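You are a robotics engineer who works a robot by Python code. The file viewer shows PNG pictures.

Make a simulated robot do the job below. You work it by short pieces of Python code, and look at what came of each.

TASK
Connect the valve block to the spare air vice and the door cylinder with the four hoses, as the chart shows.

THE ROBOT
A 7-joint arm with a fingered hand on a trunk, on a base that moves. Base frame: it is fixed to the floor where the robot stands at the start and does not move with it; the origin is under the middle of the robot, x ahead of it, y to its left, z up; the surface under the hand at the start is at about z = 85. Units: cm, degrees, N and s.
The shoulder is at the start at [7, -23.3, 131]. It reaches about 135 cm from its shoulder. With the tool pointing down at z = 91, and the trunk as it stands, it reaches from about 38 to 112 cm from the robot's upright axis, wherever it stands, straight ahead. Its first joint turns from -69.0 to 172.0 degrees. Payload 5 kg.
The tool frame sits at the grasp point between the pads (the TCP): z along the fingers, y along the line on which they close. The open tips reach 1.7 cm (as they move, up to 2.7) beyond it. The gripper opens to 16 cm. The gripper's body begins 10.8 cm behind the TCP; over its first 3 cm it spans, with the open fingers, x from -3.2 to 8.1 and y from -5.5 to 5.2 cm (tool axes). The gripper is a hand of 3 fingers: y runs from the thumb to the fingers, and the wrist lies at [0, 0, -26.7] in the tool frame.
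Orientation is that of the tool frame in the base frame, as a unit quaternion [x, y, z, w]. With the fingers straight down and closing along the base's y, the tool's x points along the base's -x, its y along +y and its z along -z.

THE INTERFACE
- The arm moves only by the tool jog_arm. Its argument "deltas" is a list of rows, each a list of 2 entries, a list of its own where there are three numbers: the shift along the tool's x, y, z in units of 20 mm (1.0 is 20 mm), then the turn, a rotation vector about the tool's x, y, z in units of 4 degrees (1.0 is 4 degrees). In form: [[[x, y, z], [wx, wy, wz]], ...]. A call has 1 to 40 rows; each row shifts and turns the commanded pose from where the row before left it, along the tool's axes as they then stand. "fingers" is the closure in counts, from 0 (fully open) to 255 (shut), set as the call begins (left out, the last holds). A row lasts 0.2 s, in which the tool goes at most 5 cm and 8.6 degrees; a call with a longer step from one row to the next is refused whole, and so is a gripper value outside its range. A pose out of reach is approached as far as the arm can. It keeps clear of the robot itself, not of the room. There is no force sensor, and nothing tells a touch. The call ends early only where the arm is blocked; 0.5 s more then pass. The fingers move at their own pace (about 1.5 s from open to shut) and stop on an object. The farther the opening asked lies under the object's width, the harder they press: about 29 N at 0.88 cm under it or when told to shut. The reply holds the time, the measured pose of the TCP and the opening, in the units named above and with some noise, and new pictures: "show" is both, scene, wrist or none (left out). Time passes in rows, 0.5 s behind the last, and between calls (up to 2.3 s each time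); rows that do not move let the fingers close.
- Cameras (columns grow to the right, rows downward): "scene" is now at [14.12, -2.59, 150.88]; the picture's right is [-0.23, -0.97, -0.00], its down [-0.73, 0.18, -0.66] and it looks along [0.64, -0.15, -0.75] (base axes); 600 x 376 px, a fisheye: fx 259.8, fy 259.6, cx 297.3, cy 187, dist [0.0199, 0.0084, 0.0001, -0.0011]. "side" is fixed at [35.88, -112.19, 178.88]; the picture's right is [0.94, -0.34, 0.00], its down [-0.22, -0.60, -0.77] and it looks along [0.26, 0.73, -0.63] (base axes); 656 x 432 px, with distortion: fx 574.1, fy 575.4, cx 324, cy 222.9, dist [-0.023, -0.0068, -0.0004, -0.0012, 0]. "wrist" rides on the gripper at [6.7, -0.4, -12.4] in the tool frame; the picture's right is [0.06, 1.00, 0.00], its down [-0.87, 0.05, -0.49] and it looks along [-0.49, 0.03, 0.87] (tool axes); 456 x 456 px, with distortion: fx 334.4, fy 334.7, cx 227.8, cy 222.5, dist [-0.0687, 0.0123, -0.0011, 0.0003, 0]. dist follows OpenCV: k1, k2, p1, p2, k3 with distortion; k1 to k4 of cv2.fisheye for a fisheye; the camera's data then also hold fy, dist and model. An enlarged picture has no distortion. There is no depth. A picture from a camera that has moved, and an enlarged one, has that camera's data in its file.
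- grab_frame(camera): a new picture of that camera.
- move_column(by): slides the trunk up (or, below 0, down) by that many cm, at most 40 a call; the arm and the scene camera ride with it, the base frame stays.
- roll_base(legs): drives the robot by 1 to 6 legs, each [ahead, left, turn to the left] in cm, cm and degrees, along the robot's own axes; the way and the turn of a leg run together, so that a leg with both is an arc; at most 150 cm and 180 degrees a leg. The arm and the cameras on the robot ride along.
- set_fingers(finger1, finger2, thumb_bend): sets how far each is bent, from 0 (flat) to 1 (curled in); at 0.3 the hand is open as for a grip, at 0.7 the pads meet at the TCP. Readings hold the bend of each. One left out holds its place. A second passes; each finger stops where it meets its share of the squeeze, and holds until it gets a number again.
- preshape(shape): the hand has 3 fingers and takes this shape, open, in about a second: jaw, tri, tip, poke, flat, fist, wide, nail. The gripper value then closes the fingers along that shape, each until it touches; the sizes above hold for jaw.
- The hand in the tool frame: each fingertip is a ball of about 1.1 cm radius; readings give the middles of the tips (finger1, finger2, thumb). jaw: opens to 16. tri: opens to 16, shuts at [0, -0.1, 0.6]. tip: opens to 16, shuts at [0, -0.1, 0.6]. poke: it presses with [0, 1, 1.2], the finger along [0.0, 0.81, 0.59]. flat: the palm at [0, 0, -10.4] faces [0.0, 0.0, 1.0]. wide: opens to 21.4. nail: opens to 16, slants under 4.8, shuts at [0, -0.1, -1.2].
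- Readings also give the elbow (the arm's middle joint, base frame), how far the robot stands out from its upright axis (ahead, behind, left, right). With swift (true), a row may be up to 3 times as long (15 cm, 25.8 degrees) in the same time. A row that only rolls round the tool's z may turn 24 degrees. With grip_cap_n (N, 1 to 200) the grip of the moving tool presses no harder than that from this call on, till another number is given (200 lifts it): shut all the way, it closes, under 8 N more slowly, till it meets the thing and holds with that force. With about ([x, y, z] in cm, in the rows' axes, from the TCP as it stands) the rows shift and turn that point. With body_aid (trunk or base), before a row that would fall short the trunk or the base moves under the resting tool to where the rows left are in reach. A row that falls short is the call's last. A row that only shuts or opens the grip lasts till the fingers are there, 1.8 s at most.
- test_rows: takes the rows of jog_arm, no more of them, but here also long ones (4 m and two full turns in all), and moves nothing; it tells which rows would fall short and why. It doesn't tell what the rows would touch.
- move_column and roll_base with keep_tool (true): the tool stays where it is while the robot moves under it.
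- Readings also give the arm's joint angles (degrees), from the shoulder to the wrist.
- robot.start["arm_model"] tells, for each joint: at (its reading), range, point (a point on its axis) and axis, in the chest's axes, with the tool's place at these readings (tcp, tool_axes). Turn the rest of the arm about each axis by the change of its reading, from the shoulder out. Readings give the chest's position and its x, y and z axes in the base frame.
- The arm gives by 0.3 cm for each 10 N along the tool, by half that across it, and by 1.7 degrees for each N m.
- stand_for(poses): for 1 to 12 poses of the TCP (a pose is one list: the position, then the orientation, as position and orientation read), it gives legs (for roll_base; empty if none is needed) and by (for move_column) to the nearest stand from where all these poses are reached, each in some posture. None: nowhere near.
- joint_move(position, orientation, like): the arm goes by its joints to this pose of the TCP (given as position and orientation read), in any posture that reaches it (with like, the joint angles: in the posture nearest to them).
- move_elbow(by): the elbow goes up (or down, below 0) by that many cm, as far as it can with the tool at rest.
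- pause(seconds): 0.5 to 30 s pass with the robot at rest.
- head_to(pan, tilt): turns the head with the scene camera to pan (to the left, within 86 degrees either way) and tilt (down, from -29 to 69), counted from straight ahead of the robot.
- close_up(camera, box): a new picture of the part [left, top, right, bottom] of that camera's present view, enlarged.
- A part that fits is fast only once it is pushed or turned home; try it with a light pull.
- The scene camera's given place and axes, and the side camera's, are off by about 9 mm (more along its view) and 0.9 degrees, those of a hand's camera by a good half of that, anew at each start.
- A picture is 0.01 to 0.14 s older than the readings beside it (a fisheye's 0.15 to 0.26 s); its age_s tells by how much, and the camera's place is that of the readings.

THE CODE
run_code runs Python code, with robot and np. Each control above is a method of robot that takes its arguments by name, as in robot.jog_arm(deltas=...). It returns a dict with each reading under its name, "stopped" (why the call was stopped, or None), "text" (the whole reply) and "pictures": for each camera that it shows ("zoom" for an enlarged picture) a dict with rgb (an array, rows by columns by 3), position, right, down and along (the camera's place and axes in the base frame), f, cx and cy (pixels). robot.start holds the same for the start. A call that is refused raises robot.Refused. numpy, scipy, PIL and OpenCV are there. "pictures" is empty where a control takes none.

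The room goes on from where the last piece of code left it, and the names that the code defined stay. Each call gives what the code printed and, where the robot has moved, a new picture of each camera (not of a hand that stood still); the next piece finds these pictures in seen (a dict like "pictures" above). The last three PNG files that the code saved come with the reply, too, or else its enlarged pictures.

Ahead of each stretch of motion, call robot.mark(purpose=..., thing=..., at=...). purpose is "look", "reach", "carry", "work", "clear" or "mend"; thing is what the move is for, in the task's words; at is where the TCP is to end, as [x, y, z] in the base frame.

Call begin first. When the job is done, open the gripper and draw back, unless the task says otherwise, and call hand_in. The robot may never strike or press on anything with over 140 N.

Request:
begin()

```text
The code runs in /workdir/runs/start0.
clock: 0.0
position: [66.91, -16.45, 114.74]
orientation: [0.0, 1.0, 0.0, -0.001]
width: 15.97
shape: jaw
bend: [0.3, 0.3, 0.3]
fingertips: [[1.44, 9.03, 0.68], [-1.56, 8.98, 0.66], [0.0, -9.15, 0.55]]
joint angles: [119.7, 37.9, -104.4, 116.4, -83.7, 22.5, 76.8]
elbow: [47.74, -54.89, 153.33]
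trunk travel left (down, up): [-70.0, 24.0]
robot x, y, heading: [0.07, -0.05, -0.2]
stands out: [72.5, 28.0, 28.0, 64.2]
chest position: [0.49, -0.45, 130.84]
chest axes: [[1.0, 0.0, -0.0043], [0.0, 1.0, 0.0037], [0.0043, -0.0037, 1.0]]
head pan, tilt: [-13.5, 48.2]
at 0 s; pictures: scene, wrist, side
```

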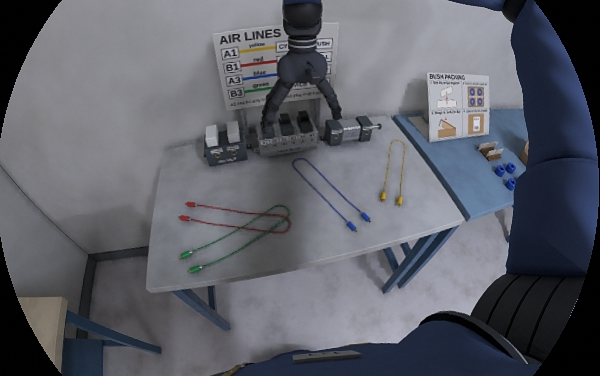

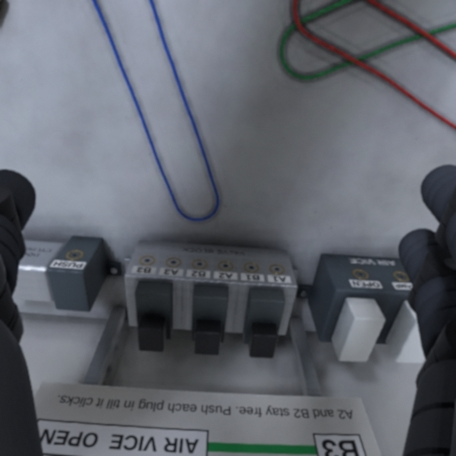

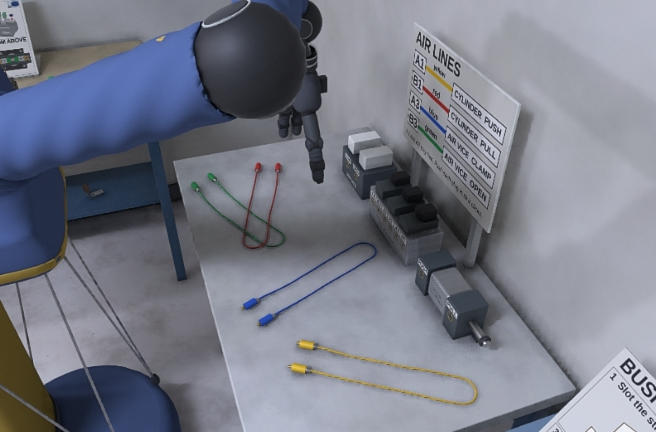

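```python
import json
print(robot.start.keys())
print(robot.start['arm_model'])
for k,p in robot.start['pictures'].items():
    print(k,{a:b for a,b in p.items() if a!='rgb'})
r=robot.close_up(camera='side',box=[390,10,540,240])
r=robot.close_up(camera='scene',box=[195,100,295,175])
r=robot.close_up(camera='scene',box=[290,95,390,165])
print({a:b for a,b in r['pictures']['zoom'].items() if a!='rgb'}, r['pictures']['zoom']['rgb'].shape)
```

```text
dict_keys(['stopped', 'text', 'clock', 'position', 'orientation', 'width', 'shape', 'bend', 'fingertips', 'joint angles', 'elbow', 'trunk travel left (down, up)', 'robot x, y, heading', 'stands out', 'chest position', 'chest axes', 'head pan, tilt', 'pictures', 'arm_model'])
{'at': [119.73, 37.86, -104.36, 116.36, -83.74, 22.49, 76.78], 'range': [[-66.0, 170.0], [-23.0, 147.0], [-147.0, 147.0], [2.0, 144.0], [-84.0, 84.0], [-115.0, 115.0], [-172.0, 172.0]], 'point': [[6.44, -14.04, 0.13], [6.44, -22.83, 0.17], [17.96, -33.15, 6.85], [47.25, -54.34, 22.75], [62.04, -14.51, 19.77], [65.61, -15.39, 11.09], [65.66, -15.43, 5.59]], 'axis': [[0.0, -1.0, 0.0037], [0.4996, -0.0032, -0.8663], [0.6839, -0.6123, 0.3967], [-0.3522, 0.1992, 0.9145], [0.8965, -0.209, 0.3907], [0.2289, 0.9734, -0.0045], [0.0076, -0.0065, -1.0]], 'slides': [False, False, False, False, False, False, False], 'tcp': [65.82, -15.56, -15.58], 'tool_axes': [[-1.0, 0.0001, -0.0076], [0.0001, 1.0, -0.0065], [0.0076, -0.0065, -1.0]]}
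scene {'position': array([ 14.12,  -2.59, 150.88]), 'right': array([-0.2328, -0.9725, -0.0026]), 'down': array([-0.7281,  0.1761, -0.6625]), 'along': array([ 0.6447, -0.1523, -0.7491]), 'f': 259.8, 'cx': 297.3, 'cy': 187.0, 'fy': 259.6, 'dist': array([ 0.0199,  0.0084,  0.0001, -0.0011]), 'model': 'fisheye', 'age_s': 0.198}
wrist {'position': array([ 60.23, -16.79, 127.02]), 'right': array([-6.070e-02,  9.982e-01,  9.000e-04]), 'down': array([0.8698, 0.0524, 0.4907]), 'along': array([ 0.4897,  0.0306, -0.8714]), 'f': 334.4, 'cx': 227.8, 'cy': 222.5, 'fy': 334.7, 'dist': array([-0.0687,  0.0123, -0.0011,  0.0003,  0.    ]), 'model': 'radial', 'age_s': 0.05}
side {'position': array([  35.88, -112.19,  178.88]), 'right': array([ 0.9396, -0.3422,  0.    ]), 'down': array([-0.2171, -0.5961, -0.773 ]), 'along': array([ 0.2645,  0.7263, -0.6344]), 'f': 574.1, 'cx': 324.0, 'cy': 222.9, 'fy': 575.4, 'dist': array([-0.023 , -0.0068, -0.0004, -0.0012,  0.    ]), 'model': 'radial', 'age_s': 0.076}
{'position': array([ 14.12,  -2.59, 150.88]), 'right': array([-0.2328, -0.9725, -0.0026]), 'down': array([-0.7281,  0.1761, -0.6625]), 'along': array([ 0.6447, -0.1523, -0.7491]), 'f': 1437.8, 'cx': 42.2, 'cy': 637.7, 'age_s': 0.198} (600, 600, 3)
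at 0 s; pictures: 002_zoom.png, 003_zoom.png, 004_zoom.png
```

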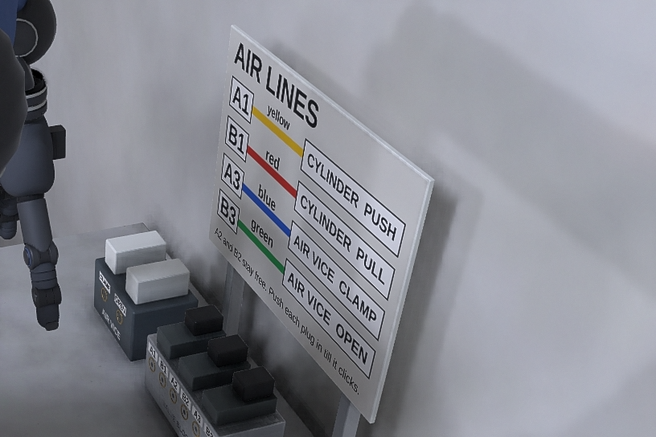

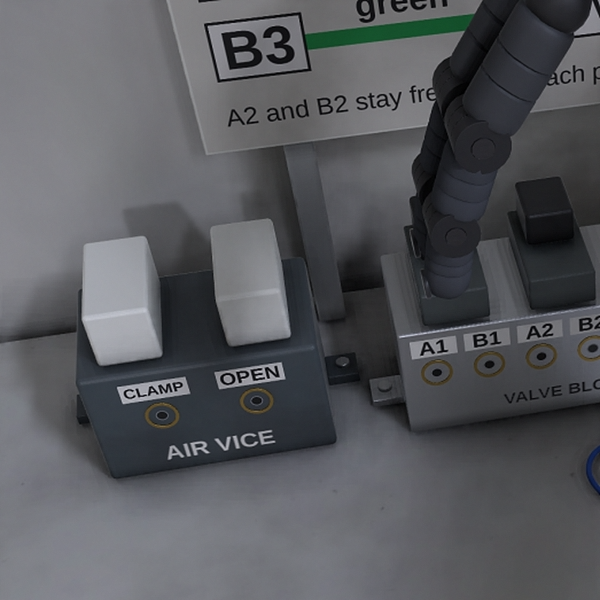

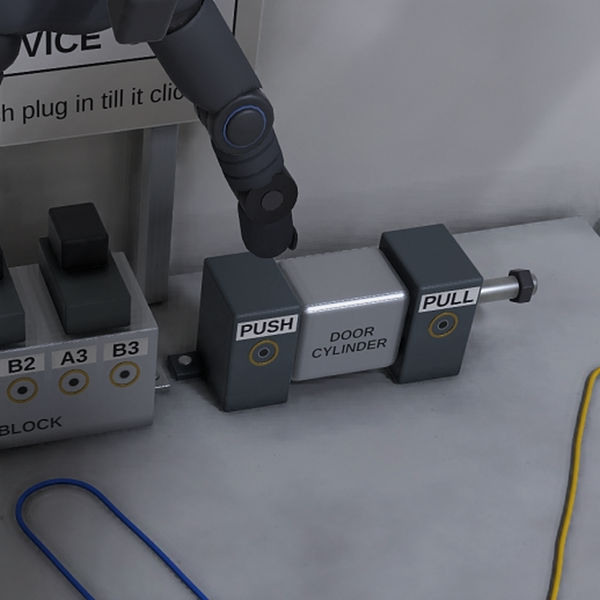

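```python
import cv2
from PIL import Image
from scipy.spatial.transform import Rotation as Rot
np.set_printoptions(precision=2,suppress=True,linewidth=160)
Z={}
def zoom(name,cam,box):
    r=robot.close_up(camera=cam,box=box)
    p=r['pictures']['zoom']; Z[name]=p
    print(name,p['rgb'].shape,p['f'],p['cx'],p['cy'])
    return p
def ray(p,u,v):
    fy=p.get('fy',p['f'])
    if 'dist' in p and p.get('model') is not None:
        K=np.array([[p['f'],0,p['cx']],[0,fy,p['cy']],[0,0,1.]])
        pt=np.array([[[u,v]]],float)
        if p['model']=='fisheye': q=cv2.fisheye.undistortPoints(pt,K,np.array(p['dist'],float))
        else: q=cv2.undistortPoints(pt,K,np.array(p['dist'],float))
        x,y=q[0,0]
    else:
        x=(u-p['cx'])/p['f'];y=(v-p['cy'])/fy
    d=x*np.array(p['right'])+y*np.array(p['down'])+np.array(p['along'])
    return np.array(p['position'],float),d/np.linalg.norm(d)
def proj(p,X):
    X=np.atleast_2d(X)-np.array(p['position'])
    c=np.stack([X@p['right'],X@p['down'],X@p['along']],1)
    fy=p.get('fy',p['f'])
    K=np.array([[p['f'],0,p['cx']],[0,fy,p['cy']],[0,0,1.]])
    if 'dist' in p and p.get('model') is not None:
        if p['model']=='fisheye': q,_=cv2.fisheye.projectPoints(c[None].astype(float),np.zeros(3),np.zeros(3),K,np.array(p['dist'],float))
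        else: q,_=cv2.projectPoints(c.astype(float),np.zeros(3),np.zeros(3),K,np.array(p['dist'],float))
        return q.reshape(-1,2)
    return np.stack([c[:,0]/c[:,2]*p['f']+p['cx'],c[:,1]/c[:,2]*fy+p['cy']],1)
def onz(p,u,v,z):
    o,d=ray(p,u,v); return o+d*(z-o[2])/d[2]
def tri(obs):
    A=np.zeros((3,3));b=np.zeros(3);rs=[]
    for p,u,v in obs:
        o,d=ray(p,u,v);M=np.eye(3)-np.outer(d,d);A+=M;b+=M@o;rs.append((o,M))
    X=np.linalg.solve(A,b)
    return X,[round(float(np.linalg.norm(M@(X-o))),2) for o,M in rs]
zoom('s_yel','side',[270,315,350,395])
zoom('s_blue','side',[225,275,295,345])
zoom('s_rg','side',[180,145,300,215])
```

```text
s_yel (437, 656, 3) 3129.4 404.1 -501.2
s_blue (437, 656, 3) 3585.5 728.2 -325.0
s_rg (437, 656, 3) 3134.8 786.9 452.6
at 0 s; pictures: 005_zoom.png, 006_zoom.png, 007_zoom.png
```

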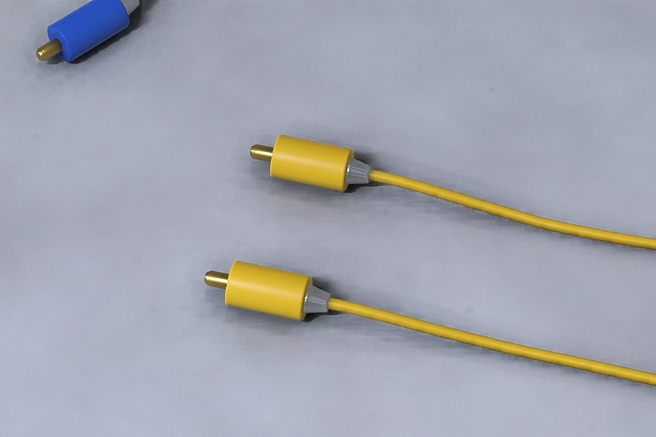

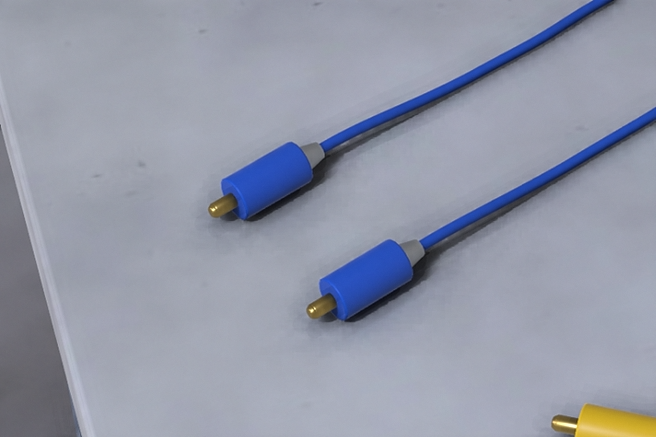

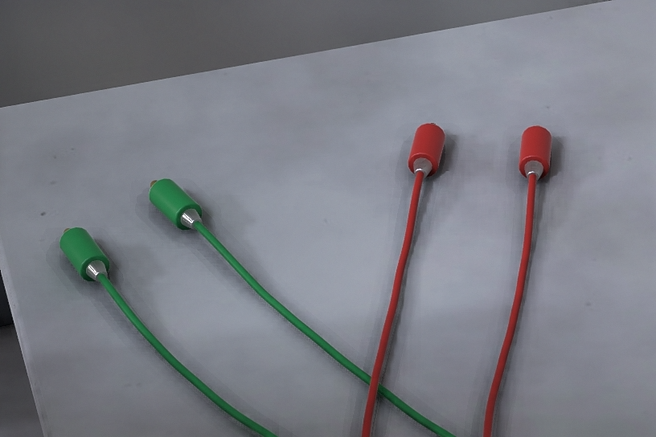

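```python
zoom('c_yel','scene',[365,170,420,225])
zoom('c_blue','scene',[330,195,385,250])
zoom('c_rg','scene',[160,190,250,280])
```

```text
c_yel (600, 600, 3) 2238.2 -570.4 201.5
c_blue (600, 600, 3) 2238.2 -241.2 -21.8
c_rg (600, 600, 3) 1419.7 861.1 -0.2
at 0 s; pictures: 008_zoom.png, 009_zoom.png, 010_zoom.png
```

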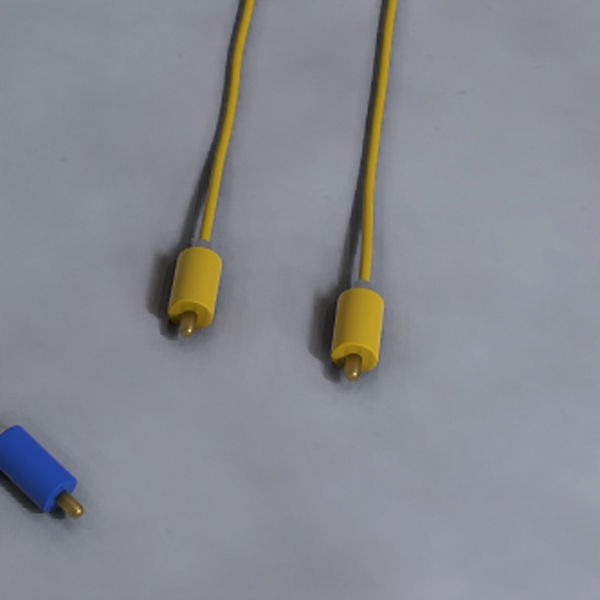

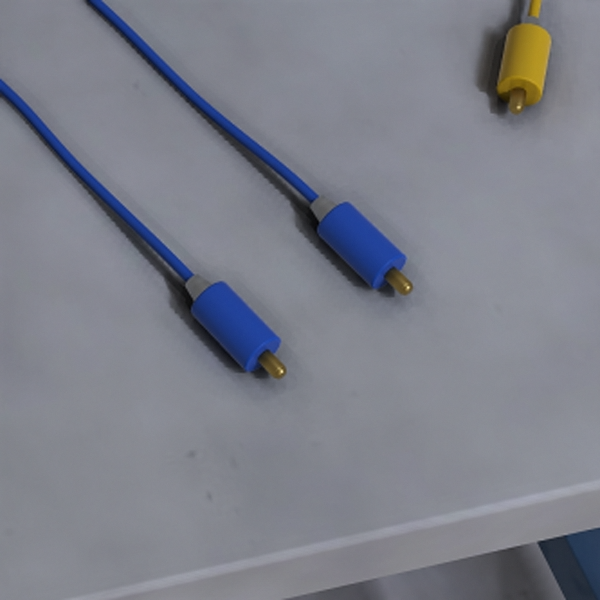

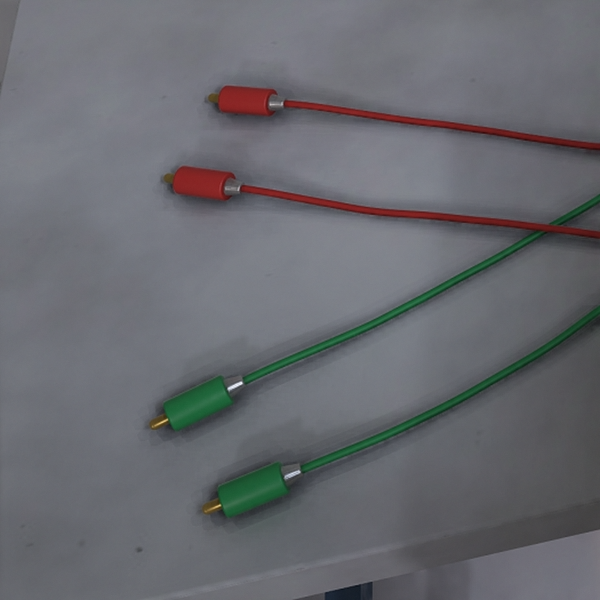

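```python
zoom('w_valve','wrist',[115,195,305,385])
zoom('w_vice','wrist',[300,230,420,350])
zoom('w_cyl','wrist',[10,215,130,335])
```

```text
w_valve (456, 456, 3) 783.9 271.2 65.0
w_vice (456, 456, 3) 1209.0 -261.8 -24.0
w_cyl (456, 456, 3) 1193.0 807.0 32.9
at 0 s; pictures: 011_zoom.png, 012_zoom.png, 013_zoom.png
```

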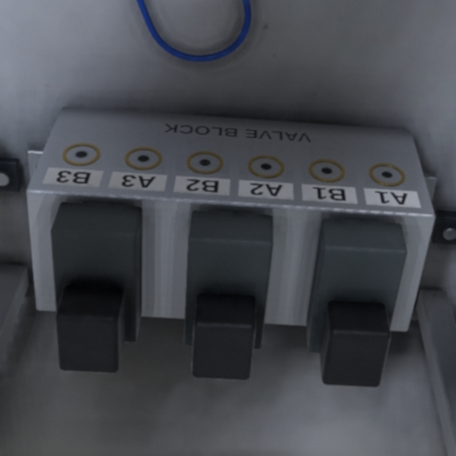

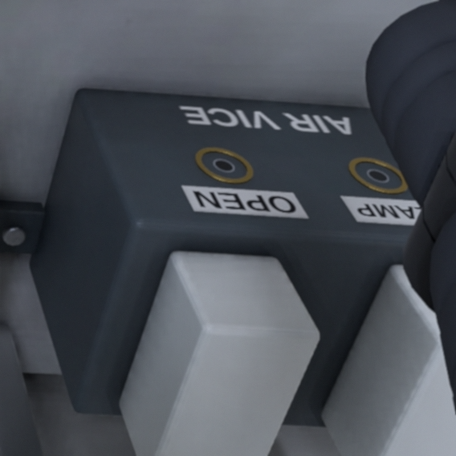

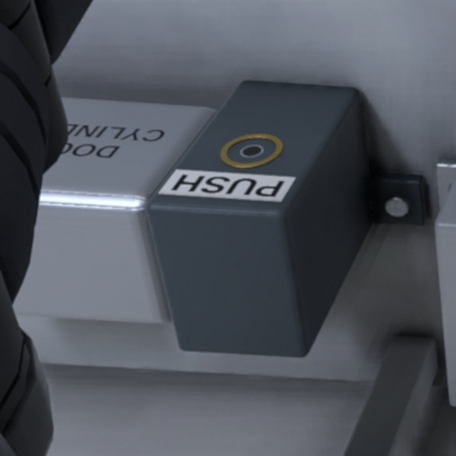

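```python
zoom('c_valve','scene',[255,112,322,179])
zoom('s_valve','side',[360,170,440,270])
zoom('s_cyl','side',[400,240,500,350])
```

```text
c_valve (600, 600, 3) 2238.2 378.8 669.0
s_valve (437, 656, 3) 2511.4 -5.1 231.1
s_cyl (437, 656, 3) 2275.3 -173.4 -67.9
at 0 s; pictures: 014_zoom.png, 015_zoom.png, 016_zoom.png
```

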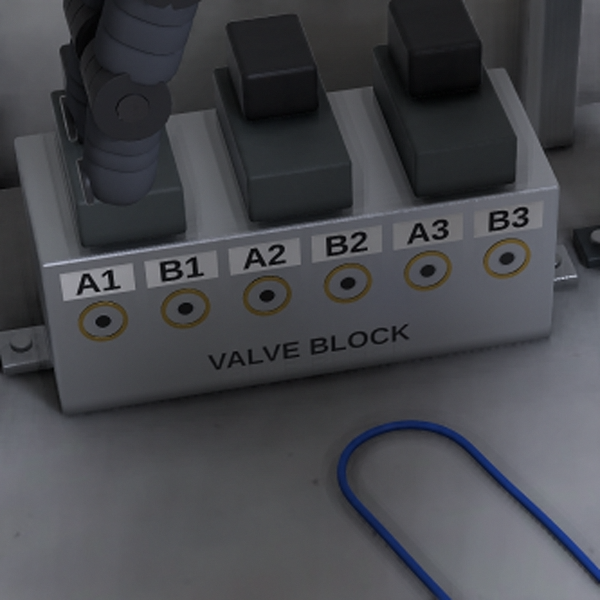

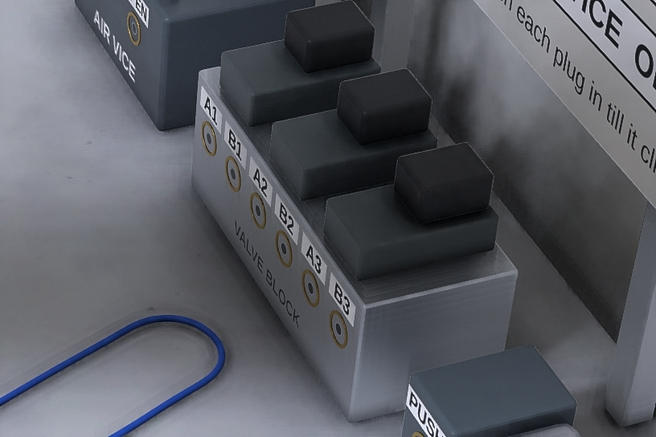

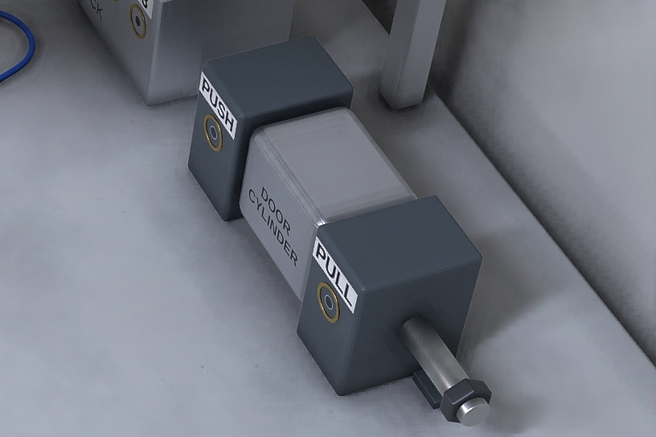

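```python
zoom('c_vice','scene',[195,118,255,178])
zoom('c_cyl','scene',[322,100,382,160])
zoom('s_vice','side',[330,120,410,210])
```

```text
c_vice (600, 600, 3) 2238.2 958.2 658.8
c_cyl (600, 600, 3) 2238.2 -199.1 819.8
s_vice (437, 656, 3) 2791.7 103.8 499.8
at 0 s; pictures: 017_zoom.png, 018_zoom.png, 019_zoom.png
```

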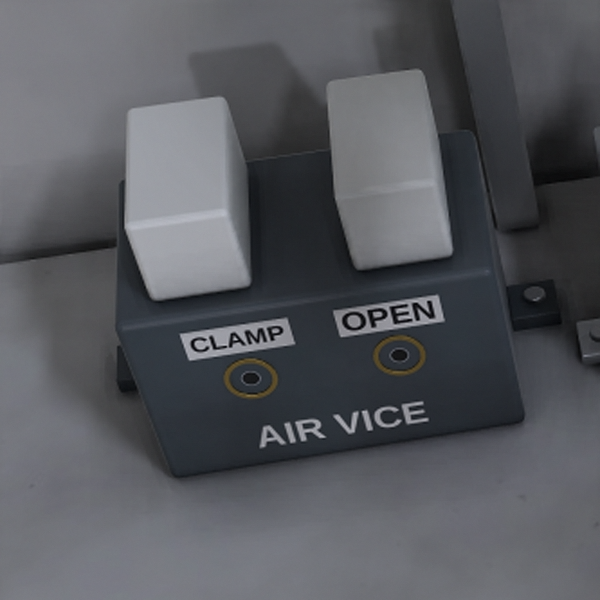

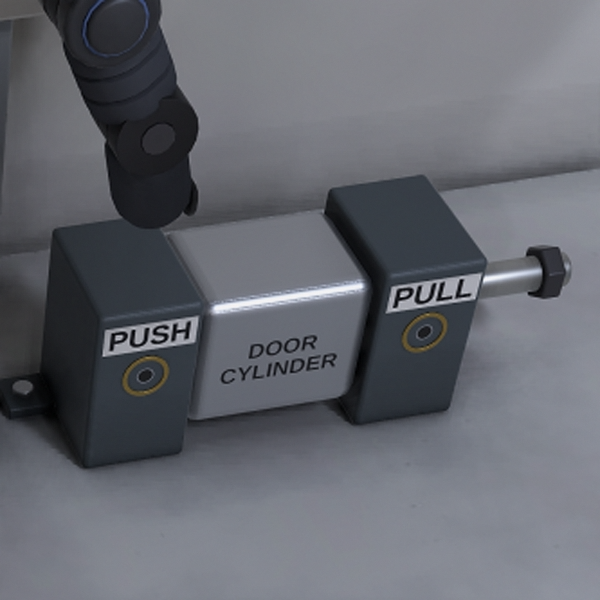

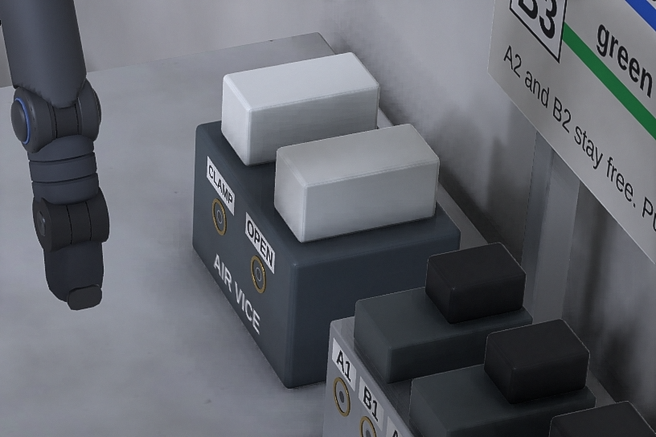

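```python
OBS={
'A1':[('c_valve',103,321),('s_valve',209,138),('w_valve',386.5,174.5)],
'B1':[('c_valve',185.5,309),('s_valve',233.5,174),('w_valve',326.5,170.5)],
'A2':[('c_valve',267,296),('s_valve',258.5,211),('w_valve',266,166.5)],
'B2':[('c_valve',347.5,283.5),('s_valve',284.5,249),('w_valve',205,162.5)],
'A3':[('c_valve',427.5,271),('s_valve',311,288),('w_valve',143,158.5)],
'B3':[('c_valve',506.5,258.5),('s_valve',338.5,328.5),('w_valve',81.5,154.5)],
'CLAMP':[('c_vice',251,378),('s_vice',218.5,216.5),('w_vice',377.5,176)],
'OPEN':[('c_vice',399.5,355),('s_vice',258,274),('w_vice',224,165)],
'PUSH':[('c_cyl',145,375.5),('s_cyl',213,133),('w_cyl',251.5,151)],
'PULL':[('c_cyl',424.5,332),('s_cyl',329,302.5)],
'y1tip':[('c_yel',187,333),('s_yel',251,151)],
'y1back':[('c_yel',206,241),('s_yel',371,175)],
'y2tip':[('c_yel',351.5,378),('s_yel',206,278)],
'y2back':[('c_yel',365,282),('s_yel',330,304)],
'b1tip':[('c_blue',283,375),('s_blue',210,212)],
'b1back':[('c_blue',191,279),('s_blue',322,148)],
'b2tip':[('c_blue',409,291),('s_blue',309,313)],
'b2back':[('c_blue',316,200),('s_blue',421,245)],
'r1back':[('c_rg',284,103),('s_rg',533,175)],
'r2back':[('c_rg',241,188),('s_rg',420,173)],
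'g1back':[('c_rg',243,380),('s_rg',195,223)],
'g2back':[('c_rg',301,469),('s_rg',100,276)],
}
P0={}
for k,o in OBS.items():
    X,res=tri([(Z[n],u,v) for n,u,v in o]);P0[k]=X;print(k,X,res, tri([(Z[n],u,v) for n,u,v in o[:2]])[0])
```

```text
A1 [86.92 -8.31 91.26] [0.21, 0.12, 0.29] [86.89 -8.11 91.18]
B1 [ 86.9  -11.75  91.21] [0.2, 0.09, 0.26] [ 86.89 -11.58  91.12]
A2 [ 86.86 -15.21  91.21] [0.18, 0.07, 0.23] [ 86.88 -15.05  91.11]
B2 [ 86.82 -18.67  91.2 ] [0.19, 0.06, 0.21] [ 86.86 -18.51  91.1 ]
A3 [ 86.74 -22.14  91.25] [0.21, 0.06, 0.21] [ 86.81 -21.98  91.13]
B3 [ 86.68 -25.58  91.27] [0.21, 0.07, 0.19] [ 86.76 -25.44  91.16]
CLAMP [87.19  9.24 91.19] [0.3, 0.29, 0.45] [86.97  9.4  91.24]
OPEN [87.09  3.32 91.21] [0.25, 0.22, 0.37] [86.95  3.49 91.21]
PUSH [ 86.53 -35.26  91.25] [0.3, 0.16, 0.18] [ 86.66 -35.14  91.13]
PULL [ 86.56 -48.08  91.15] [0.28, 0.28] [ 86.56 -48.08  91.15]
y1tip [ 56.11 -40.67  87.13] [0.25, 0.25] [ 56.11 -40.67  87.13]
y1back [ 59.89 -43.27  87.2 ] [0.26, 0.26] [ 59.89 -43.27  87.2 ]
y2tip [ 52.9  -45.47  87.06] [0.27, 0.27] [ 52.9  -45.47  87.06]
y2back [ 56.69 -48.07  87.16] [0.3, 0.3] [ 56.69 -48.07  87.16]
b1tip [ 47.79 -28.22  87.23] [0.17, 0.17] [ 47.79 -28.22  87.23]
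b1back [ 52.11 -26.64  87.19] [0.12, 0.12] [ 52.11 -26.64  87.19]
b2tip [ 49.85 -33.63  87.17] [0.2, 0.2] [ 49.85 -33.63  87.17]
b2back [ 54.14 -32.06  87.17] [0.16, 0.16] [ 54.14 -32.06  87.17]
r1back [69.22 17.96 87.35] [0.26, 0.26] [69.22 17.96 87.35]
r2back [63.76 20.   87.44] [0.26, 0.26] [63.76 20.   87.44]
g1back [51.95 19.22 87.74] [0.21, 0.21] [51.95 19.22 87.74]
g2back [46.66 16.38 87.77] [0.16, 0.16] [46.66 16.38 87.77]
at 0 s; pictures: none, as the robot has not moved
```

```python
S0=robot.start
W0=dict(Z)
robot.mark(purpose='reach',thing='red hose plug',at=[64,22,88])
r=robot.preshape(shape='tip')
print(r['text'])
```

```text
clock: 0.9
position: [66.91, -16.43, 114.76]
orientation: [0.0, 1.0, 0.0, -0.001]
width: 15.97
shape: tip
bend: [0.3, 0.3, 0.3]
fingertips: [[1.44, 9.03, 0.68], [-1.56, 8.98, 0.66], [0.0, -9.15, 0.55]]
joint angles: [119.7, 37.9, -104.3, 116.3, -83.7, 22.6, 76.7]
elbow: [47.74, -54.89, 153.33]
trunk travel left (down, up): [-70.0, 24.0]
robot x, y, heading: [0.07, -0.05, -0.2]
stands out: [72.5, 28.0, 28.0, 64.3]
chest position: [0.49, -0.45, 130.84]
chest axes: [[1.0, 0.0, -0.0043], [0.0, 1.0, 0.0037], [0.0043, -0.0037, 1.0]]
head pan, tilt: [-13.5, 48.2]
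at 1 s; pictures: scene, wrist, side
```

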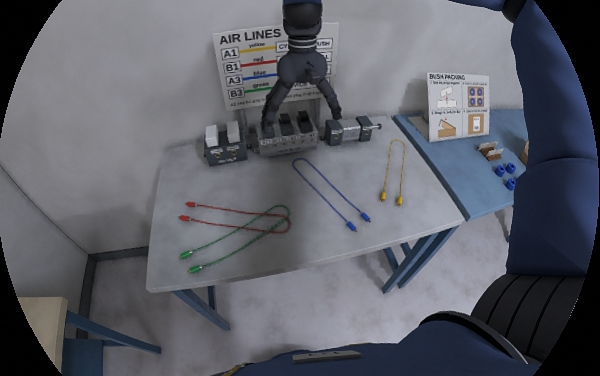

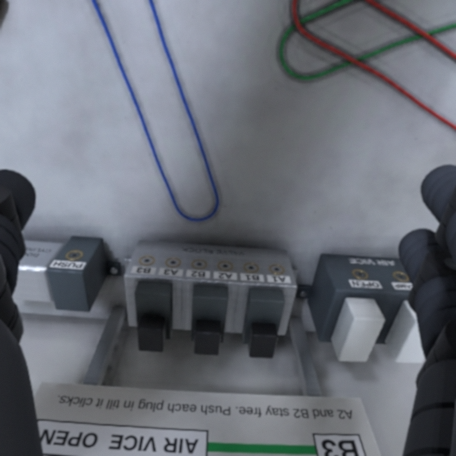

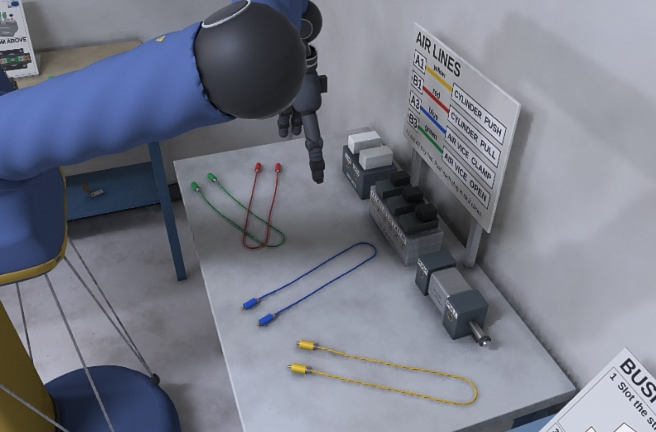

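```python
from PIL import ImageDraw
def topdown(p,z=86.3,xr=(35,105),yr=(-70,40),s=8):
    xs=np.arange(xr[1],xr[0],-1/s); ys=np.arange(yr[1],yr[0],-1/s)
    XX,YY=np.meshgrid(xs,ys,indexing='ij')
    q=proj(p,np.stack([XX.ravel(),YY.ravel(),np.full(XX.size,z)],1)).reshape(XX.shape+(2,)).astype(np.float32)
    im=cv2.remap(p['rgb'],q[...,0],q[...,1],cv2.INTER_CUBIC)
    I=Image.fromarray(im);d=ImageDraw.Draw(I)
    for x in range(int(np.ceil(xr[0]/10)*10),int(xr[1]),10):
        d.line([(0,(xr[1]-x)*s),(12,(xr[1]-x)*s)],fill=(255,255,0));d.text((14,(xr[1]-x)*s-5),str(x),fill=(255,255,0))
        for y in range(int(np.ceil(yr[0]/10)*10),int(yr[1]),10):
            d.ellipse([(yr[1]-y)*s-1,(xr[1]-x)*s-1,(yr[1]-y)*s+1,(xr[1]-x)*s+1],fill=(255,255,255))
    for y in range(int(np.ceil(yr[0]/10)*10),int(yr[1]),10):
        d.text(((yr[1]-y)*s-8,2),str(y),fill=(255,255,0))
    return I
zoom('c_all','scene',[140,100,470,300])
zoom('s_all','side',[160,120,580,432])
topdown(Z['c_all']).save('td1.png');topdown(Z['s_all']).save('td2.png')
zoom('s_hand','side',[260,60,360,200])
Image.fromarray(Z['s_hand']['rgb']).save('h.png')
```

```text
c_all (600, 600, 3) 382.9 281.3 273.4
s_all (437, 656, 3) 799.3 262.4 143.7
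s_hand (437, 656, 3) 1792.7 371.6 508.5
at 1 s; pictures: td1.png, td2.png, h.png
```

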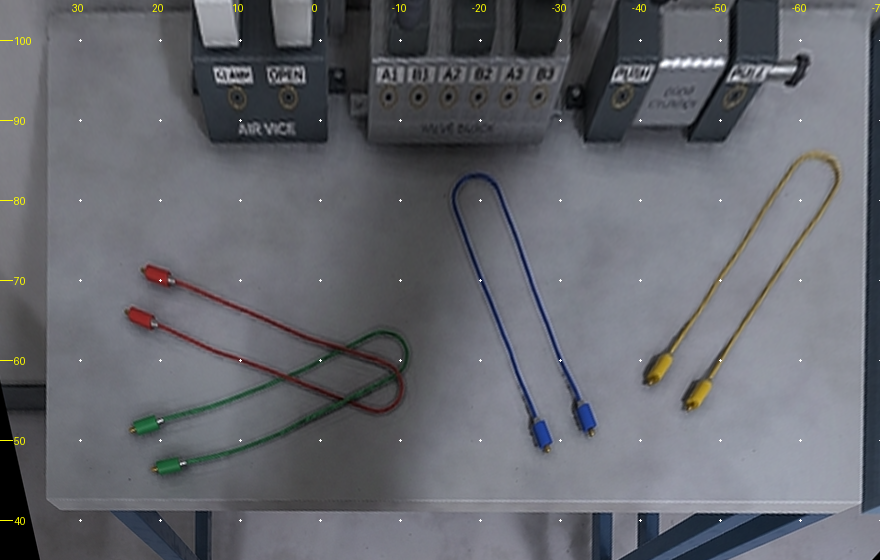

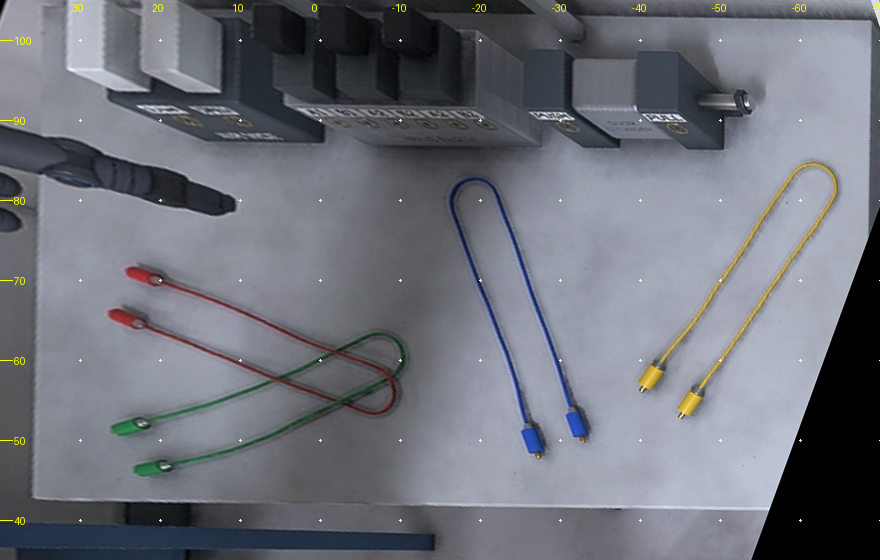

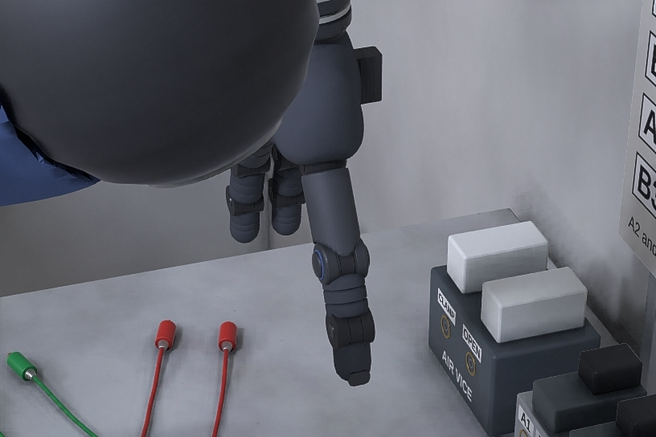

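```python
from scipy.spatial.transform import Slerp
R0=Rot.from_quat([0,1,0,0])
def ori(yaw=0,pitch=0,roll=0):
    # yaw: pin heading; pitch>0: hand leans back over the hose; roll>0: hand leans to the right (-y)
    return Rot.from_euler('z',yaw,degrees=True)*Rot.from_euler('x',roll,degrees=True)*Rot.from_euler('y',-pitch,degrees=True)*R0
print(ori(0,20,0).apply([0,0,1]),ori(0,0,45).apply([0,0,1]))
def rows_from(p0,Ra,poses):
    rows=[];p=np.array(p0,float);R=Ra
    for q,Q in poses:
        s=R.inv().apply(np.array(q)-p)/2.0
        w=np.degrees((R.inv()*Q).as_rotvec())/4.0
        rows.append([[float(a) for a in s],[float(a) for a in w]]);p=np.array(q,float);R=Q
    return rows
def lin(a,b,n):
    a=np.array(a,float);b=np.array(b,float)
    return [a+(b-a)*(i+1)/n for i in range(n)]
def toposes(L): return [(s[:3],ori(*s[3:6])) for s in L]
cur=np.array([66.91,-16.45,114.74,0,0,0.])
def test(wps,n=6):
    L=[];a=cur
    for w in wps: L+=lin(a,w,n);a=w
    r=robot.test_rows(deltas=rows_from(cur[:3],ori(*cur[3:]),toposes(L)))
    print(r['text'])
test([[50,-27.3,96,200,0,0],[50,-27.3,88,200,0,0]])
test([[50,-27.3,96,200,0,0],[80,-22,96,0,0,0],[85,-22,92,0,0,0]])
test([[80,9,96,0,0,0],[85,9,92,0,0,0]])
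test([[80,-48,96,0,0,0],[85,-48,92,0,0,0]])
test([[80,-12,96,0,0,45],[85,-12,92,0,0,45]])
test([[80,-12,96,0,0,-45],[85,-12,92,0,0,-45]])
test([[47,18,96,108,0,0],[47,18,88,108,0,0]])
test([[70,20,96,68,0,0],[70,20,88,68,0,0]])
test([[55,-46,96,145,0,0],[55,-46,88,145,0,0]])
```

```text
[ 0.34  0.   -0.94] [ 0.    0.71 -0.71]
every row is in reach
fingertips at the last pose, as now bent (base frame): [[54.2, -35.1, 87.4], [51.4, -36.1, 87.4], [46.6, -18.5, 87.6]]
every row is in reach
fingertips at the last pose, as now bent (base frame): [[83.2, -12.9, 91.3], [86.2, -12.9, 91.3], [84.7, -31.1, 91.5]]
every row is in reach
fingertips at the last pose, as now bent (base frame): [[83.2, 18.1, 91.3], [86.2, 18.1, 91.3], [84.7, -0.1, 91.5]]
every row is in reach
fingertips at the last pose, as now bent (base frame): [[83.2, -38.9, 91.3], [86.2, -38.9, 91.3], [84.7, -57.1, 91.5]]
every row is in reach
fingertips at the last pose, as now bent (base frame): [[83.2, -5.0, 97.9], [86.2, -5.0, 97.9], [84.7, -18.0, 85.2]]
every row is in reach
fingertips at the last pose, as now bent (base frame): [[83.2, -6.0, 85.2], [86.2, -6.0, 85.2], [84.7, -18.7, 98.2]]
every row is in reach
fingertips at the last pose, as now bent (base frame): [[38.7, 13.9, 87.4], [37.7, 16.8, 87.4], [55.5, 21.0, 87.6]]
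every row is in reach
fingertips at the last pose, as now bent (base frame): [[60.9, 22.1, 87.4], [62.0, 24.9, 87.4], [78.3, 16.7, 87.6]]
every row is in reach
fingertips at the last pose, as now bent (base frame): [[50.8, -54.1, 87.4], [48.4, -52.4, 87.4], [60.1, -38.3, 87.6]]
at 1 s; pictures: scene, wrist, side
```

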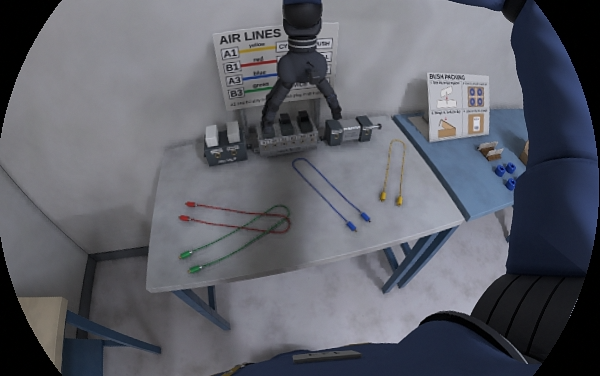

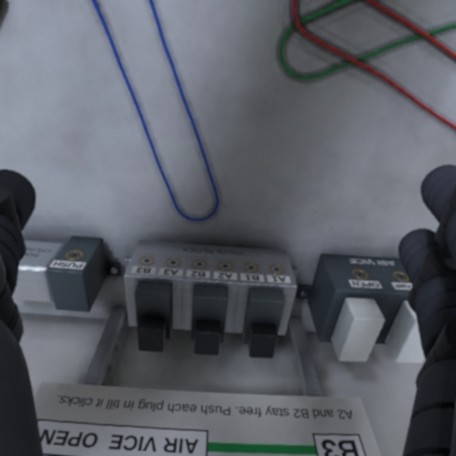

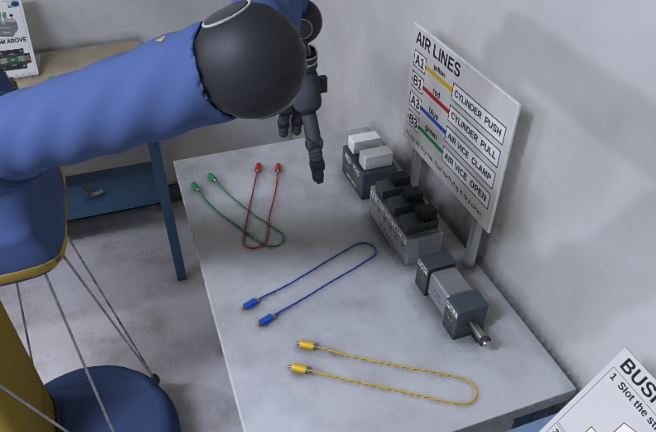

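```python
from scipy.interpolate import PchipInterpolator
LOG=[]
def plan(wps,v=3.5,w=7.8,start=None,nmin=2):
    a=cur if start is None else np.array(start,float)
    W=np.array([a]+[np.array(x,float) for x in wps])
    def cost(a,b):
        ang=np.degrees((ori(*a[3:]).inv()*ori(*b[3:])).magnitude())
        return max(np.linalg.norm(b[:3]-a[:3])/v,ang/w,np.abs(b[3:]-a[3:]).max()/w,1e-6)
    t=np.r_[0,np.cumsum([cost(W[i],W[i+1]) for i in range(len(W)-1)])]
    f=PchipInterpolator(t,W,axis=0)
    tt=np.linspace(0,t[-1],400);D=f(tt)
    s=np.r_[0,np.cumsum([cost(D[i],D[i+1]) for i in range(len(D)-1)])]
    T=s[-1]
    ramp=2.0
    n=max(nmin,int(np.ceil(T+ramp*0.8)))
    k=np.arange(n)+0.5
    sp=np.minimum(1,np.minimum(k+0.3,n-k+0.3)/ramp)
    u=np.cumsum(sp)/sp.sum()*T
    return [f(np.interp(x,s,tt)) for x in u]
def state(r):
    return np.array(r['position']),Rot.from_quat(r['orientation'])
def rep(r):
    p,R=state(r)
    e=np.degrees((R*ori(*cur[3:]).inv()).as_rotvec())
    print('t',r['clock'],'pos',p,'cmd',cur,'err',p-cur[:3],'rot err',e,'stopped',r['stopped'])
    print('  width',r['width'],'tips',r['fingertips'],'bend',r['bend'],'J',r['joint angles'],'elbow',r['elbow'],'chest',r['chest position'],'base',r['robot x, y, heading'])
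def run(L,fingers=None,**kw):
    global cur,last
    L=list(L)
    while L:
        part,L=L[:40],L[40:]
        rows=rows_from(cur[:3],ori(*cur[3:]),toposes(part))
        a=dict(deltas=rows,**kw)
        if fingers is not None: a['fingers']=int(fingers)
        r=robot.jog_arm(**a); last=r
        cur=np.array(part[-1],float);LOG.append((cur.copy(),{k:v for k,v in r.items() if k!='pictures'}))
        rep(r)
        if r['stopped']:
            print(r['text']);break
    return r
def go(wps,fingers=None,v=3.5,w=7.8,**kw):
    return run(plan(wps,v,w),fingers,**kw)
def hold(n=1,fingers=None,**kw):
    return run([cur.copy()]*n,fingers,**kw)
cur=np.array([66.91,-16.44,114.75,0,0,0.])
robot.mark(purpose='reach',thing='blue hose, first plug',at=[50.2,-27.3,88])
L=plan([[52,-26,100,170,0,0],[50.2,-27.3,95,200,0,0]]);print(len(L))
r=run(L,fingers=180)
```

```text
28
t 7.7 pos [ 49.93 -27.23  95.01] cmd [ 50.2 -27.3  95.  200.    0.    0. ] err [-0.27  0.07  0.01] rot err [ 0.32  0.17 -0.19] stopped None
  width 4.76 tips [[1.44, 3.3, 0.61], [-1.44, 3.31, 0.56], [0.0, -3.53, 0.54]] bend [0.59, 0.59, 0.58] J [118.2, 51.8, -126.0, 140.3, -68.7, 1.1, -116.6] elbow [40.51, -65.66, 146.43] chest [0.58, -0.61, 131.09] base [0.07, -0.05, -0.2]
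at 8 s; pictures: scene, wrist, side
```

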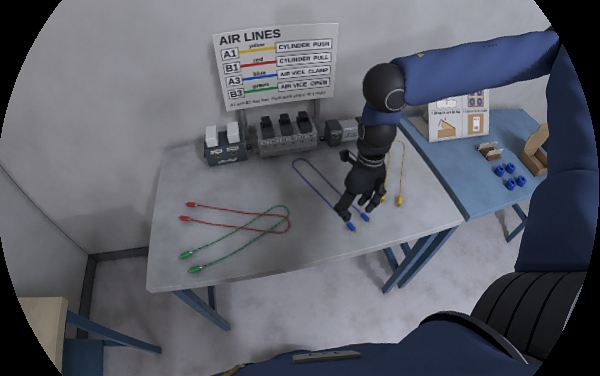

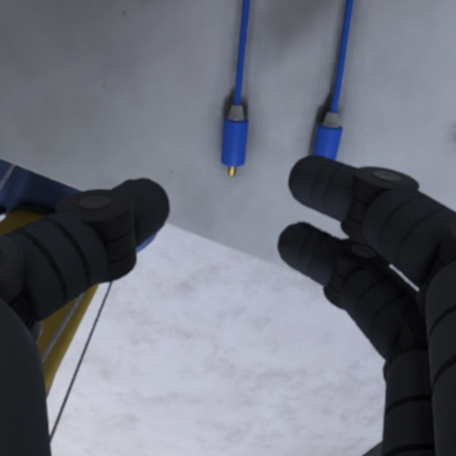

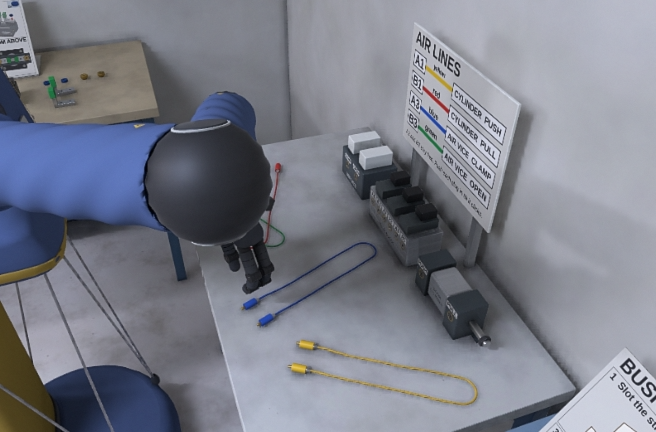

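```python
H1=dict(seen); H1s=last
zoom('w1_plug','wrist',[190,90,290,190])
zoom('w1_all','wrist',[0,60,456,456])
zoom('c1_hand','scene',[315,135,415,245])
```

```text
w1_plug (456, 456, 3) 1503.3 172.2 602.0
w1_all (456, 456, 3) 313.8 228.0 219.2
c1_hand (600, 600, 3) 1304.9 -66.0 282.8
at 8 s; pictures: 037_zoom.png, 038_zoom.png, 039_zoom.png
```

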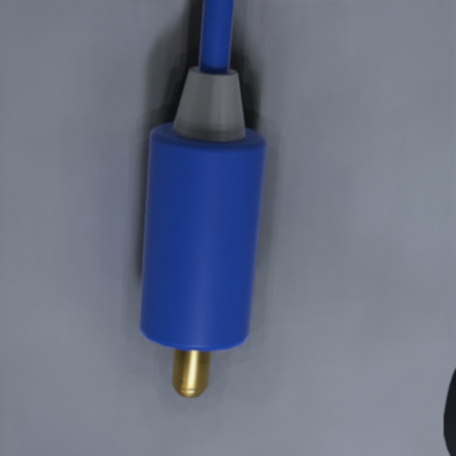

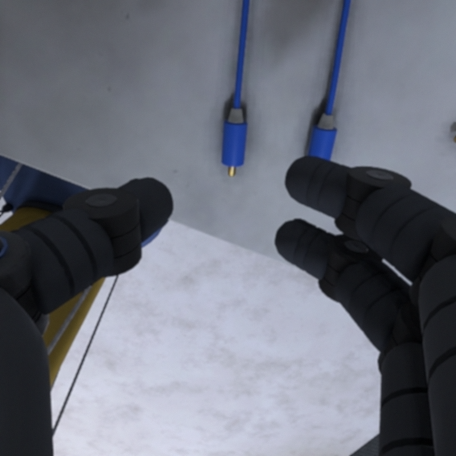

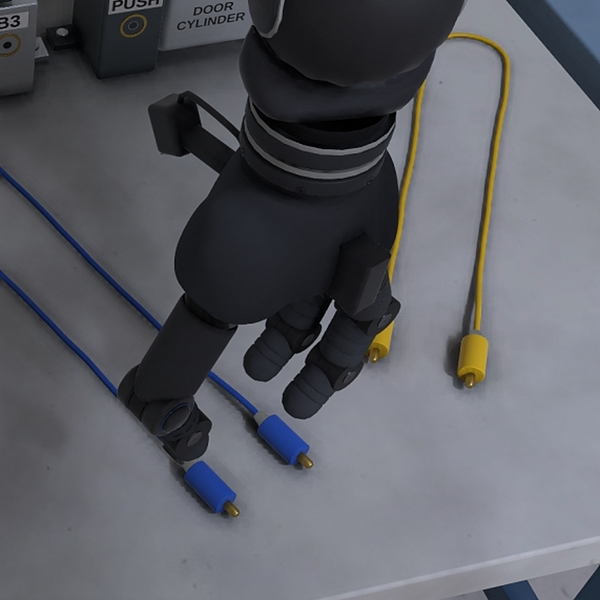

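```python
zoom('s1_hand','side',[205,215,305,330])
zoom('c1_valve','scene',[250,100,325,175])
zoom('w1_plug2','wrist',[280,90,380,190])
```

```text
s1_hand (437, 656, 3) 2185.0 590.8 29.9
c1_valve (600, 600, 3) 1968.7 378.3 691.1
w1_plug2 (456, 456, 3) 1473.6 -230.7 597.8
at 8 s; pictures: 040_zoom.png, 041_zoom.png, 042_zoom.png
```

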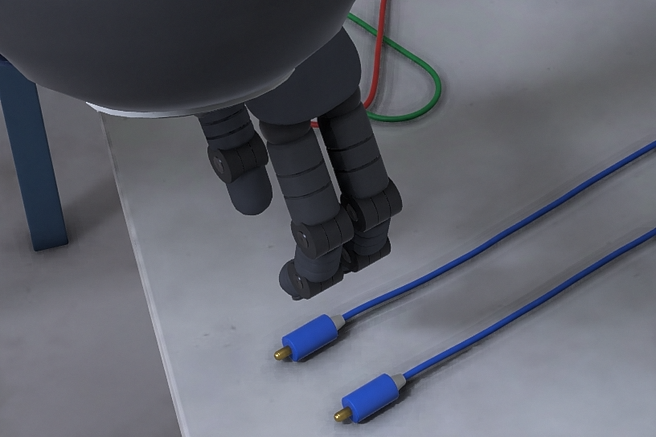

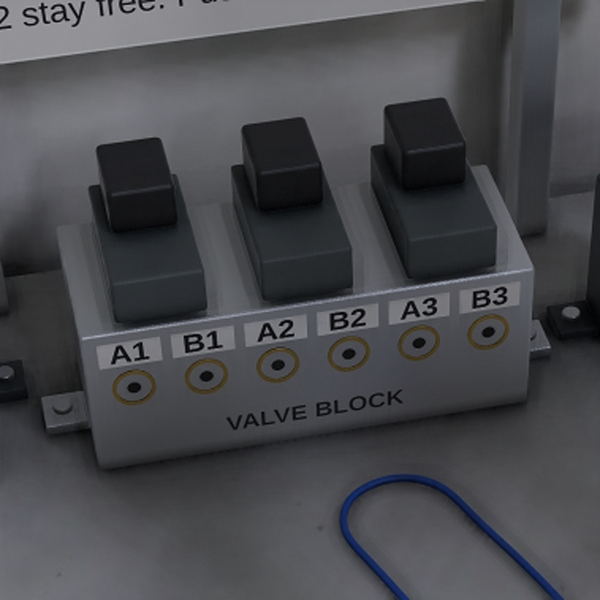

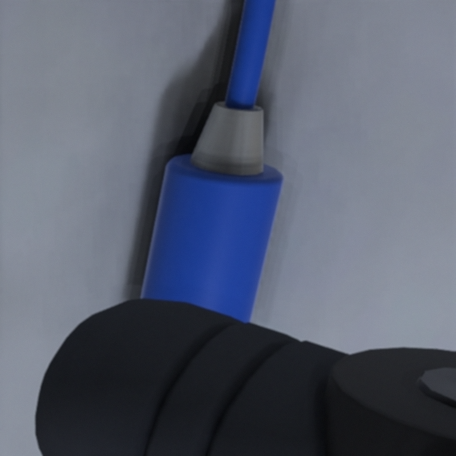

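```python
def tips_world(r):
    p,R=state(r);return p+R.apply(np.array(r['fingertips']))
def sphere_outline(p,C,rad,n=60):
    o=np.array(p['position']);d=C-o;L=np.linalg.norm(d);d/=L
    a=np.cross(d,[0.1,0.2,1]);a/=np.linalg.norm(a);b=np.cross(d,a)
    rr=rad*np.sqrt(1-(rad/L)**2);cc=C-d*rad*rad/L
    t=np.linspace(0,2*np.pi,n)
    return proj(p,cc+rr*(np.outer(np.cos(t),a)+np.outer(np.sin(t),b)))
def bright(a,g=0.55): return (255*(a/255.)**g).astype(np.uint8)
def overlay(p,spheres=(),pts=(),lines=(),scale=2,g=0.6,fn=None,grid=0):
    I=Image.fromarray(bright(p['rgb'],g));I=I.resize((I.width*scale,I.height*scale),Image.BICUBIC);d=ImageDraw.Draw(I)
    S=lambda q:[tuple((x+0.5)*scale-0.5) for x in q]
    for C,rad in spheres: d.line(S(sphere_outline(p,np.array(C),rad)),fill=(0,255,0))
    for X in pts:
        u,v=S(proj(p,X))[0];d.line([(u-4,v),(u+4,v)],fill=(255,0,255));d.line([(u,v-4),(u,v+4)],fill=(255,0,255))
    for Ln in lines: d.line(S(proj(p,np.array(Ln))),fill=(0,255,255))
    if fn: I.save(fn)
    return I
T=tips_world(H1s)
overlay(Z['w1_all'],[(c,1.1) for c in T],fn='a.png')
overlay(Z['c1_hand'],[(c,1.1) for c in T],fn='b.png')
overlay(Z['s1_hand'],[(c,1.1) for c in T],fn='c.png')
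for k in ['w1_plug','c1_hand','c1_valve']: print({a:b for a,b in Z[k].items() if a!='rgb'})
p,R=state(H1s);w=Z['w1_plug']
print(R.inv().apply(w['position']-p),R.inv().apply(np.array([w['right'],w['down'],w['along']])))
print(tri([(Z['w1_plug'],190,394),(Z['c1_hand'],237,513),(Z['s1_hand'],276,357)]))
print(tri([(Z['w1_plug'],213,75),(Z['s1_hand'],343,317)]))
```

```text
{'position': array([ 56.21, -24.68, 107.33]), 'right': array([ 0.4 , -0.92, -0.01]), 'down': array([-0.8 , -0.35,  0.49]), 'along': array([-0.45, -0.19, -0.87]), 'f': 1503.3, 'cx': 172.2, 'cy': 602.0, 'age_s': 0.044}
{'position': array([ 13.99,  -2.72, 151.03]), 'right': array([-0.23, -0.97, -0.  ]), 'down': array([-0.73,  0.18, -0.66]), 'along': array([ 0.65, -0.15, -0.75]), 'f': 1304.9, 'cx': -66.0, 'cy': 282.8, 'age_s': 0.192}
{'position': array([ 13.99,  -2.72, 151.03]), 'right': array([-0.23, -0.97, -0.  ]), 'down': array([-0.73,  0.18, -0.66]), 'along': array([ 0.65, -0.15, -0.75]), 'f': 1968.7, 'cx': 378.3, 'cy': 691.1, 'age_s': 0.192}
[  6.76  -0.35 -12.32] [[ 0.06  1.    0.  ]
 [-0.87  0.05 -0.49]
 [-0.49  0.03  0.87]]
(array([ 48.23, -28.14,  86.78]), [0.51, 0.25, 0.53])
(array([ 52.51, -26.39,  86.72]), [0.46, 0.46])
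at 8 s; pictures: a.png, b.png, c.png
```

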